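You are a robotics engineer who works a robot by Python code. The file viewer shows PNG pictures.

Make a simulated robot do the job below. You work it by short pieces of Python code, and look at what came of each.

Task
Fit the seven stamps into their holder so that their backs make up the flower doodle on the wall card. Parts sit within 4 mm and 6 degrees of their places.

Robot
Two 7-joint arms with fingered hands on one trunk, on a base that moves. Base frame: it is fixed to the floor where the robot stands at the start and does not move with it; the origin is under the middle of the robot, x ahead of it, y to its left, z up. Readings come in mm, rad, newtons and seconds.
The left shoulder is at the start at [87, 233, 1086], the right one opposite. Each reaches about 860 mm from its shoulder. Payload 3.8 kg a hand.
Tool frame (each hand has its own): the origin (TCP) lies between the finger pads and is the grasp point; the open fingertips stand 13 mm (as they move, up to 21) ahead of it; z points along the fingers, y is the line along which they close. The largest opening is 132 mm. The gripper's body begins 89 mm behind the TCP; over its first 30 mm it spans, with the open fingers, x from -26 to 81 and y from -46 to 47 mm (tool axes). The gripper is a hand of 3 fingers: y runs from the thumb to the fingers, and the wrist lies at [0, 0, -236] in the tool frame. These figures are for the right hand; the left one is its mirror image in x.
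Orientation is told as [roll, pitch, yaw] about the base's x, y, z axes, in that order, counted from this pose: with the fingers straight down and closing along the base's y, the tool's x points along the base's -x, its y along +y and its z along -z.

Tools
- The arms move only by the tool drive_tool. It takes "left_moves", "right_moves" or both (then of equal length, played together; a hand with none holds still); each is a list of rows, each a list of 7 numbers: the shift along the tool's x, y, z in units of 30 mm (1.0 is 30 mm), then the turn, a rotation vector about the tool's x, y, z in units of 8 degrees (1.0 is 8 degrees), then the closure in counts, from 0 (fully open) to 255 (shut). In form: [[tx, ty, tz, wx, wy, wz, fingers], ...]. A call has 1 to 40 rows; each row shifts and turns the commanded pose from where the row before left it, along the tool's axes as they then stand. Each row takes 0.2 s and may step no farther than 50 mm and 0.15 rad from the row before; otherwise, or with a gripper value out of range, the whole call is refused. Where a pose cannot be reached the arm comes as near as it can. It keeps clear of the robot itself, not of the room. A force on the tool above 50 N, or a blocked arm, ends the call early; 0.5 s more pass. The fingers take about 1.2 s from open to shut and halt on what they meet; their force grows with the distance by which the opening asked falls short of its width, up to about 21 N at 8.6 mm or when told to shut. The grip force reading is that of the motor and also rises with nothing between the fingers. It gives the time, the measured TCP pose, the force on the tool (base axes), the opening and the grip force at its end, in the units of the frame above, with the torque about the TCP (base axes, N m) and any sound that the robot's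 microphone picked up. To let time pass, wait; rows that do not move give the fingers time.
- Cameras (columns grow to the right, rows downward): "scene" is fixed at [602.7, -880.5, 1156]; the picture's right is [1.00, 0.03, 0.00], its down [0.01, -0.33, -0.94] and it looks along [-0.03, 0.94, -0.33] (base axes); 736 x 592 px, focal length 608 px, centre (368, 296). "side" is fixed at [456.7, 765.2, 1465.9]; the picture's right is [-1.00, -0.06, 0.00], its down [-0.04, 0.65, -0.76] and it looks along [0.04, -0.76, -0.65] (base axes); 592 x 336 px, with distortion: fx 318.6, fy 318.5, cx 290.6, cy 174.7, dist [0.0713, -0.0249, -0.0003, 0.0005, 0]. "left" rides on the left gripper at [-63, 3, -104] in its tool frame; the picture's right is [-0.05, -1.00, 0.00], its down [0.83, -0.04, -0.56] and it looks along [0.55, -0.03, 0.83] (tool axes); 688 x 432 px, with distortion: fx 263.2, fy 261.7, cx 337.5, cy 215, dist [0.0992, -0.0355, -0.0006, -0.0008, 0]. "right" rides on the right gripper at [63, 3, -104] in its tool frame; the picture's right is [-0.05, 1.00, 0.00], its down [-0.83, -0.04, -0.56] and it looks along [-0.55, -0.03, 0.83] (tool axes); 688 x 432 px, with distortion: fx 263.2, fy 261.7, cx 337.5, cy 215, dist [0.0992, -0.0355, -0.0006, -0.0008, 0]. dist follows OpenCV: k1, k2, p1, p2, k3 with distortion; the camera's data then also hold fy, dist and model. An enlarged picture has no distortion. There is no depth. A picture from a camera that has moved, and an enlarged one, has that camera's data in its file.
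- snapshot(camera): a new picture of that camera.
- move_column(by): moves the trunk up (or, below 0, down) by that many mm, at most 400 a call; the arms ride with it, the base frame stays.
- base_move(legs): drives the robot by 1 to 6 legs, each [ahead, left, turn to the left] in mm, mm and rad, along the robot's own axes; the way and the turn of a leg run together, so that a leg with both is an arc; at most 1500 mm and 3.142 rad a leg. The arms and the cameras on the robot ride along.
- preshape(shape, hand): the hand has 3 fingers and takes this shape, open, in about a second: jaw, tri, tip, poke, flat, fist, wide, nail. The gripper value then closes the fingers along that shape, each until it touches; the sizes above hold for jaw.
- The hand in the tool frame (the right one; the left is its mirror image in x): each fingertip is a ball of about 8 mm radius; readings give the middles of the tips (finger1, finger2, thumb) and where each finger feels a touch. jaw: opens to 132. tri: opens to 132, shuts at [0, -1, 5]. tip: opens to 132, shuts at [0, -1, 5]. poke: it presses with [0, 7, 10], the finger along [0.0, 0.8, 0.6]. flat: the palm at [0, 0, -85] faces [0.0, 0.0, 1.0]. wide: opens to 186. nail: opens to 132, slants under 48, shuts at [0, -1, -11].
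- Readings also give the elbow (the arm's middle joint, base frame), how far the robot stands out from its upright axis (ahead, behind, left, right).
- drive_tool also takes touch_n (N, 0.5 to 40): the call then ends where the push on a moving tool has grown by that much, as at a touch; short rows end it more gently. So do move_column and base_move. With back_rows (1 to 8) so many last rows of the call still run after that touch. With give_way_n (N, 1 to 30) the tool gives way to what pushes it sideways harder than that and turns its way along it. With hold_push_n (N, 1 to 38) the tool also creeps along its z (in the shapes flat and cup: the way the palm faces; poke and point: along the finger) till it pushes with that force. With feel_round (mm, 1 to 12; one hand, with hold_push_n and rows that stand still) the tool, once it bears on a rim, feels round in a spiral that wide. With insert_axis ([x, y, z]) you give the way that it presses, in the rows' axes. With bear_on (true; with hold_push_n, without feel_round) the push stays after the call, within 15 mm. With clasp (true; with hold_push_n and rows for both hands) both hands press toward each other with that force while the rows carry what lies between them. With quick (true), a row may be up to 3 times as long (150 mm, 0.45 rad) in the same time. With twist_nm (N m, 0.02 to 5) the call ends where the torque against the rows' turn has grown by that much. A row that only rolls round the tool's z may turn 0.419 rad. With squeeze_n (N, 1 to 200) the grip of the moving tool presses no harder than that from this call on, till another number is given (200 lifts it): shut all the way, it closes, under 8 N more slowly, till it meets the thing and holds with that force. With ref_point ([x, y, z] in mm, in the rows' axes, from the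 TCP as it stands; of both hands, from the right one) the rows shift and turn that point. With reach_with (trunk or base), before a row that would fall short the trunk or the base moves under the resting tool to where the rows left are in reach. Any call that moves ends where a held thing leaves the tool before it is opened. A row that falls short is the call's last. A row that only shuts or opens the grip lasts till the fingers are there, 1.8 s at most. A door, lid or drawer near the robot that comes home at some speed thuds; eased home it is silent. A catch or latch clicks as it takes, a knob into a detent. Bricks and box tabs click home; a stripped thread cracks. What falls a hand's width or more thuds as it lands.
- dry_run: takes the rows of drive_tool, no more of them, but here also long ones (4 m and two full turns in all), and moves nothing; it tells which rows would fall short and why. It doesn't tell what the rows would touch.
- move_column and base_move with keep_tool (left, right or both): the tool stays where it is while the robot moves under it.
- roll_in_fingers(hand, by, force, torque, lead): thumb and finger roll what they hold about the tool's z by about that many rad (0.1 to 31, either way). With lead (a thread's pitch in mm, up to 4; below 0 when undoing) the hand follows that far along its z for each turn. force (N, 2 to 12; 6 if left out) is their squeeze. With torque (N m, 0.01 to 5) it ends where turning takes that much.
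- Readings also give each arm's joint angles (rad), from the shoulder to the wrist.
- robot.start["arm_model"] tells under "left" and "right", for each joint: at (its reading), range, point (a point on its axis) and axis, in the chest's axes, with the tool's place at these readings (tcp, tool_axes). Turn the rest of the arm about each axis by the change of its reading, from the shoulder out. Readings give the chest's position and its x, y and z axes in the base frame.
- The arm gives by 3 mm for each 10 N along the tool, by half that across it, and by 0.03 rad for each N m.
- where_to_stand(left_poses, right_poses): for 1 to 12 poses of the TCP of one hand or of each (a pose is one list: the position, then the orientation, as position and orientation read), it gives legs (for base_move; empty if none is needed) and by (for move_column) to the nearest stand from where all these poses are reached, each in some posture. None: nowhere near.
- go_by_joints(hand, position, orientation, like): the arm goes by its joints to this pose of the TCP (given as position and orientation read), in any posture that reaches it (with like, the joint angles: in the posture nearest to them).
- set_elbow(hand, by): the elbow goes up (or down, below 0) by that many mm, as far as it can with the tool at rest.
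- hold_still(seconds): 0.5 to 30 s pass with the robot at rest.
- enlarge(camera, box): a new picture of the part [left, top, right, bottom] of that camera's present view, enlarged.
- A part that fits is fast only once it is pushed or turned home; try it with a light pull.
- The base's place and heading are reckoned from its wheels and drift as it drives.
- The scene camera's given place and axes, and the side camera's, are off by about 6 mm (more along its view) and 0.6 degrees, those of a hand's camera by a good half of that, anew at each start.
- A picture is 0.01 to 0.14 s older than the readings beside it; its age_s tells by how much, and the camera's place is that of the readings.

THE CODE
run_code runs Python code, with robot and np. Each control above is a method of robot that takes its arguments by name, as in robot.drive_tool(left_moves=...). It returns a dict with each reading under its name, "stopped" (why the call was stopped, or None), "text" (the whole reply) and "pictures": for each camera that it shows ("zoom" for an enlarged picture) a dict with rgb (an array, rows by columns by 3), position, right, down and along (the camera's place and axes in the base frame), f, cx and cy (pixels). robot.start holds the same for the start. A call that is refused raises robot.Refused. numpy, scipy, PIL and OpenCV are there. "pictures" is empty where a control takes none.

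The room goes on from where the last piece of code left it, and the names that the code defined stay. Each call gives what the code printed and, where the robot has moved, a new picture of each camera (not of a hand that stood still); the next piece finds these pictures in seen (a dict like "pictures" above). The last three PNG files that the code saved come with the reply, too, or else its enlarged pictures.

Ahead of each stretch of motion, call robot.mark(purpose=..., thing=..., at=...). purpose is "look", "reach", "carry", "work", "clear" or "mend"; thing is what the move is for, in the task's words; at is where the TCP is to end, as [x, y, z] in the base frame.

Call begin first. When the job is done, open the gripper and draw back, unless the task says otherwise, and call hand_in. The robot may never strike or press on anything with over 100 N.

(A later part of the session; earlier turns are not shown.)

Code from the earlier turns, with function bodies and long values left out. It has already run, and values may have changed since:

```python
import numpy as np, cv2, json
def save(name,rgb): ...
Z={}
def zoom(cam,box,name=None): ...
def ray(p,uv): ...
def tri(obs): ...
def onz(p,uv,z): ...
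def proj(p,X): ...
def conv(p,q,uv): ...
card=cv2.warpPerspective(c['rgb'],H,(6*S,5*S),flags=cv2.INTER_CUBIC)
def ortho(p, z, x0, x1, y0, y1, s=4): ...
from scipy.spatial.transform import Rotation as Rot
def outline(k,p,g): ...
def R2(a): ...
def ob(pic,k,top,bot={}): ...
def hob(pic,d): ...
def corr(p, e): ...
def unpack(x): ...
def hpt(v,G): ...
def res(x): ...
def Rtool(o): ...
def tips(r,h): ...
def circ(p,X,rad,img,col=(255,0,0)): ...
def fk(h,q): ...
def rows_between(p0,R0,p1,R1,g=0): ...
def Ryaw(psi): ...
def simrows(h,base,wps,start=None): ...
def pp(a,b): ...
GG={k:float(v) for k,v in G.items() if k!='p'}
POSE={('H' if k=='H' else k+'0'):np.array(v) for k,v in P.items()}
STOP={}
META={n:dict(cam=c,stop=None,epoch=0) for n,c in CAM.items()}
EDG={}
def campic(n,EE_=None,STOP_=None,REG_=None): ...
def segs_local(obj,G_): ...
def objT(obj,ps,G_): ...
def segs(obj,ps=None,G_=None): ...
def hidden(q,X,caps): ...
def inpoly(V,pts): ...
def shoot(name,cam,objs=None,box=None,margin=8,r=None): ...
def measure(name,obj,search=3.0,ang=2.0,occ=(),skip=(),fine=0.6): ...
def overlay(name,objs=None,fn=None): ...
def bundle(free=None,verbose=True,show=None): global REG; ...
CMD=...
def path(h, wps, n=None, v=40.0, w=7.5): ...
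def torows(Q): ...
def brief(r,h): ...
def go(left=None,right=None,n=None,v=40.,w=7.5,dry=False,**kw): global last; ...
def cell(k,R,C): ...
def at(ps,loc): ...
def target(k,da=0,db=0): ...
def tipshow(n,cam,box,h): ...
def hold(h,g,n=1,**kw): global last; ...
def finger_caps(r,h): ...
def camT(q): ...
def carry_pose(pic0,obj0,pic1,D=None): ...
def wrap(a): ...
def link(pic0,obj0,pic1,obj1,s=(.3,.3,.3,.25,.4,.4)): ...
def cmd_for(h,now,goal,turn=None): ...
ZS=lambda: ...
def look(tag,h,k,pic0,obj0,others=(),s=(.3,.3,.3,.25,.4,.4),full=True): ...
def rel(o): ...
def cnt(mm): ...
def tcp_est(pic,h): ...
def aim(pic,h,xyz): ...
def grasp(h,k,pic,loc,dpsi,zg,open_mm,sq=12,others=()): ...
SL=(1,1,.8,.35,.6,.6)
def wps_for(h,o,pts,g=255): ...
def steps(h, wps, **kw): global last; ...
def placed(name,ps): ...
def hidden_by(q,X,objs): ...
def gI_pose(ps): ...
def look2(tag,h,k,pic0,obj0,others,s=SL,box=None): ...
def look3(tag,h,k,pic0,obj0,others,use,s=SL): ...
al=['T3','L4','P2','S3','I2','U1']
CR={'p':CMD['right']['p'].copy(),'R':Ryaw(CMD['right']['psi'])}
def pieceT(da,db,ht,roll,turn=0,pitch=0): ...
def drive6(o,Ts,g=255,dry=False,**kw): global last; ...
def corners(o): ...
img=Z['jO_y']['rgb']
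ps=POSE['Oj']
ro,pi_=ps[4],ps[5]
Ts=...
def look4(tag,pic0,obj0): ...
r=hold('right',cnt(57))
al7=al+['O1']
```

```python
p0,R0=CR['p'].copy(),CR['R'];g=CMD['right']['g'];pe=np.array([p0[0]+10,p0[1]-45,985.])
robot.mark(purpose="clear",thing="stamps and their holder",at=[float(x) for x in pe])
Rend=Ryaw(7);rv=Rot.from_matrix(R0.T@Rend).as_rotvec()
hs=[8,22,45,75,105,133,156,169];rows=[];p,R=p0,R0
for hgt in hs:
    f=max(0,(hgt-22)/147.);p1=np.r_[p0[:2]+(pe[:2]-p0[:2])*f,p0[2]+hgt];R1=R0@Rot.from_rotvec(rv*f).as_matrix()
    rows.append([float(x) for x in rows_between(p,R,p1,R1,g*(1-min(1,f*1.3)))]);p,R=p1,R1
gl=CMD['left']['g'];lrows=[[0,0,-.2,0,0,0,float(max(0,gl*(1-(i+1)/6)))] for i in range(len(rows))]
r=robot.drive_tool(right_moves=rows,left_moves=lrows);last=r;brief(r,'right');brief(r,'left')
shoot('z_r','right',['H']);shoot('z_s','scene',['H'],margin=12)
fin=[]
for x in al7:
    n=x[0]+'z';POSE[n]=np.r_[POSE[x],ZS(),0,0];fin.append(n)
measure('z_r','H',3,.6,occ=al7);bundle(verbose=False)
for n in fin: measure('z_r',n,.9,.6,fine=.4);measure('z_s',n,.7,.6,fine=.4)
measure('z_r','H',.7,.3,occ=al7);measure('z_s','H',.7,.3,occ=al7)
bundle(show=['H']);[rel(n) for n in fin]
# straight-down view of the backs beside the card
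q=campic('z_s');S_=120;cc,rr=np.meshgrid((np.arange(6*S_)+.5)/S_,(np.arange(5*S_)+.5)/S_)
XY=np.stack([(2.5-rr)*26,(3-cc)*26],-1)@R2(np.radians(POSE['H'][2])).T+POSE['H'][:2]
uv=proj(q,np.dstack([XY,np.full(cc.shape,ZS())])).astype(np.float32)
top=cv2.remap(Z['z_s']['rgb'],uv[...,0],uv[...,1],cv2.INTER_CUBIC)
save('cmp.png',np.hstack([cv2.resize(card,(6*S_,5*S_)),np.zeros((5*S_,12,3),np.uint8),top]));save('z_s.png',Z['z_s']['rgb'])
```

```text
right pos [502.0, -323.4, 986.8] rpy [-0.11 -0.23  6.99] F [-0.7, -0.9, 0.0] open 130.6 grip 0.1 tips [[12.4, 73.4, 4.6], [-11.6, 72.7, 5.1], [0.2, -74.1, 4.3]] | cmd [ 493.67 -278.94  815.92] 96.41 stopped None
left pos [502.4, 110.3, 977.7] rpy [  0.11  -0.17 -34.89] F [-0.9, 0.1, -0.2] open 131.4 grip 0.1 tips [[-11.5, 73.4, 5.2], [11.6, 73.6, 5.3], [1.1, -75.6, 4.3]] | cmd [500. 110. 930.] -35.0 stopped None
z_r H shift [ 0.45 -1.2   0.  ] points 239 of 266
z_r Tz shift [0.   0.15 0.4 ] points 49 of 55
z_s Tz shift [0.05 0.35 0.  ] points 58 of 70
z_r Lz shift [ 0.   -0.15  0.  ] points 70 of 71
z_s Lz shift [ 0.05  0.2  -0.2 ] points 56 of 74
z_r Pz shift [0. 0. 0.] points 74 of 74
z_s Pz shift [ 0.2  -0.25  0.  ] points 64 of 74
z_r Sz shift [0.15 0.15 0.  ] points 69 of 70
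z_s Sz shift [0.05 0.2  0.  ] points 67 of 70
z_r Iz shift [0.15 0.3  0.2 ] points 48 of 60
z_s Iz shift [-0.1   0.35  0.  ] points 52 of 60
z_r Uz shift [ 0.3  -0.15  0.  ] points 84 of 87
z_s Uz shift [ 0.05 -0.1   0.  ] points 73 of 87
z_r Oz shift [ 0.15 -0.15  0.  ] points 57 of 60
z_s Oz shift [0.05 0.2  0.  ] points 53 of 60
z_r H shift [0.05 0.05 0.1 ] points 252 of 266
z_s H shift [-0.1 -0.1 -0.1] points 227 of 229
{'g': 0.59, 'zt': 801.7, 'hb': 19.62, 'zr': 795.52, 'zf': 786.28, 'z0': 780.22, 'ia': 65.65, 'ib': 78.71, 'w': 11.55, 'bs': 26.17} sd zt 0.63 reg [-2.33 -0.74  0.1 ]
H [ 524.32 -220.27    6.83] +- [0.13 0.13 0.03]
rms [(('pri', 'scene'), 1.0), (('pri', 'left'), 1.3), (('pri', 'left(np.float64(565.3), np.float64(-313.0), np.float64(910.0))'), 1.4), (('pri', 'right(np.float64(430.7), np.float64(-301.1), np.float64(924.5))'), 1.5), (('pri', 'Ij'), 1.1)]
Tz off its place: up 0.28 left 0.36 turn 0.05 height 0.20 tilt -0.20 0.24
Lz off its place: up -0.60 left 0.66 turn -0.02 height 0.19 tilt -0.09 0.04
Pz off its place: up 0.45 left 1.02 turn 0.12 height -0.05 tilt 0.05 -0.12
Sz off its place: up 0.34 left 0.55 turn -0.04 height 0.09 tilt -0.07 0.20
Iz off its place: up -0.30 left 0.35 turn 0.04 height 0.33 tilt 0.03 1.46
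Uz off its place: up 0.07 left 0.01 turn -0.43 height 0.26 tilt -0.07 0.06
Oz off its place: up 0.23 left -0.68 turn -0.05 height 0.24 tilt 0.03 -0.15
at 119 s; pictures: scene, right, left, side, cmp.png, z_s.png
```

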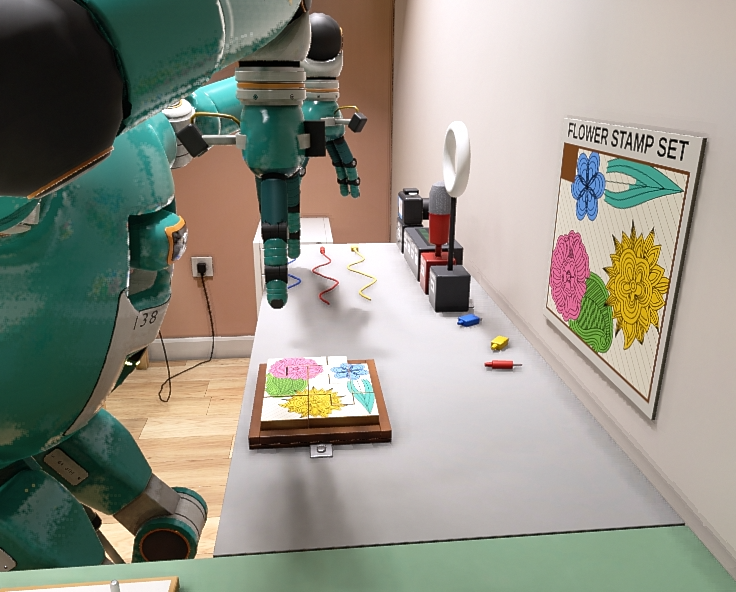

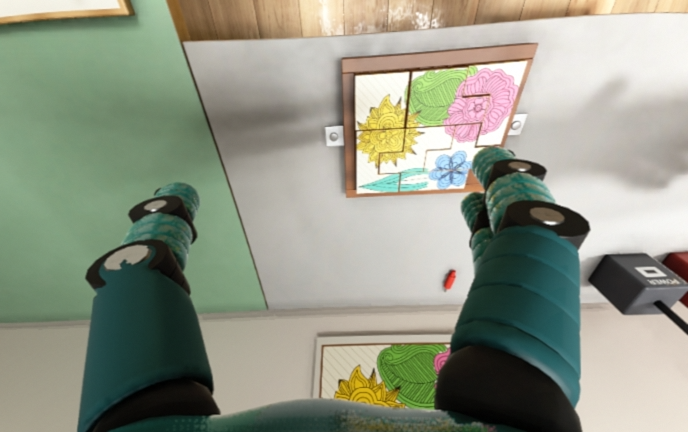

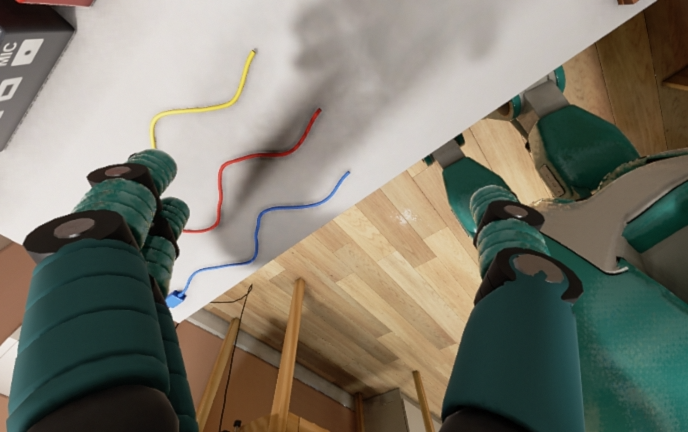

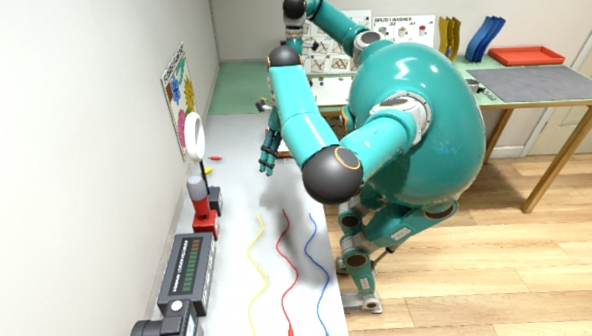

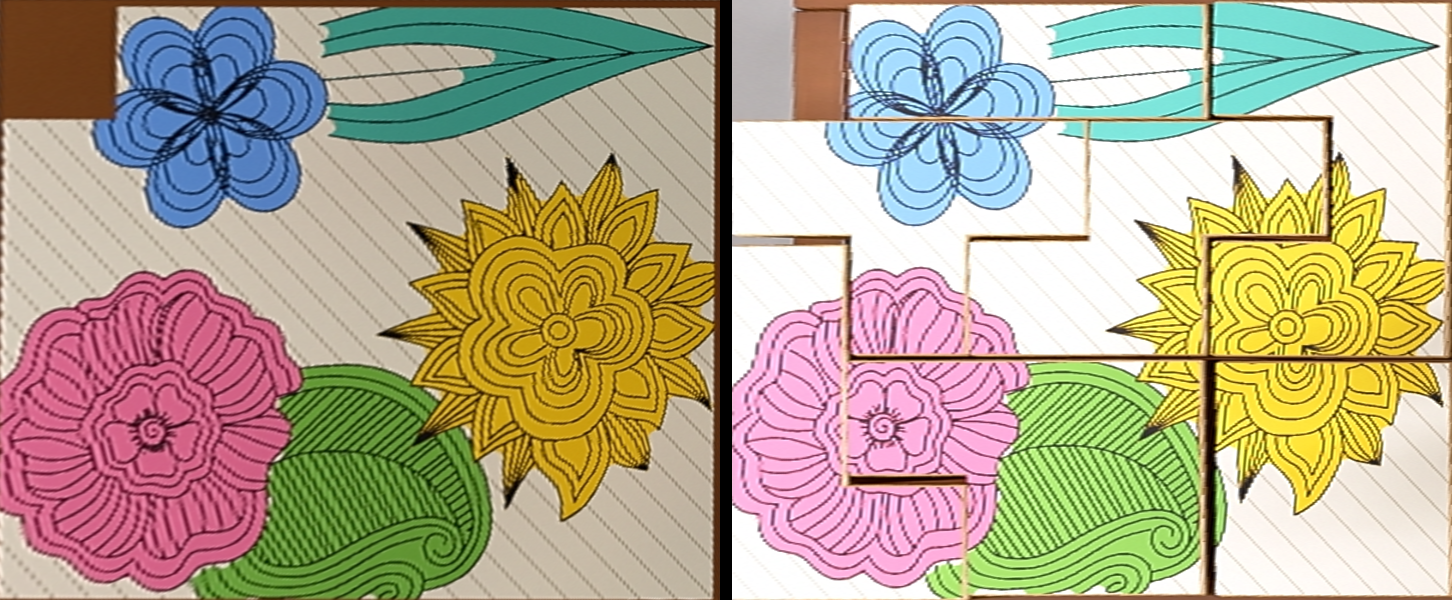

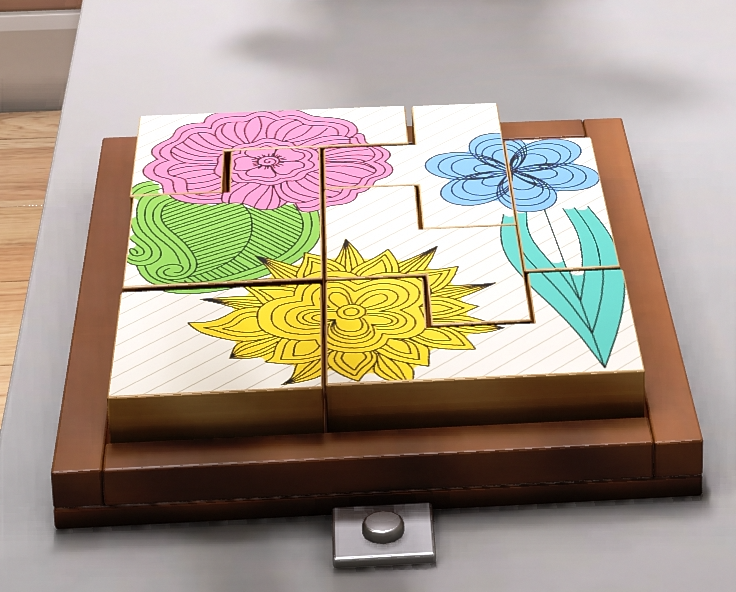

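Request:
hand_in()

```text
Handed in.
```

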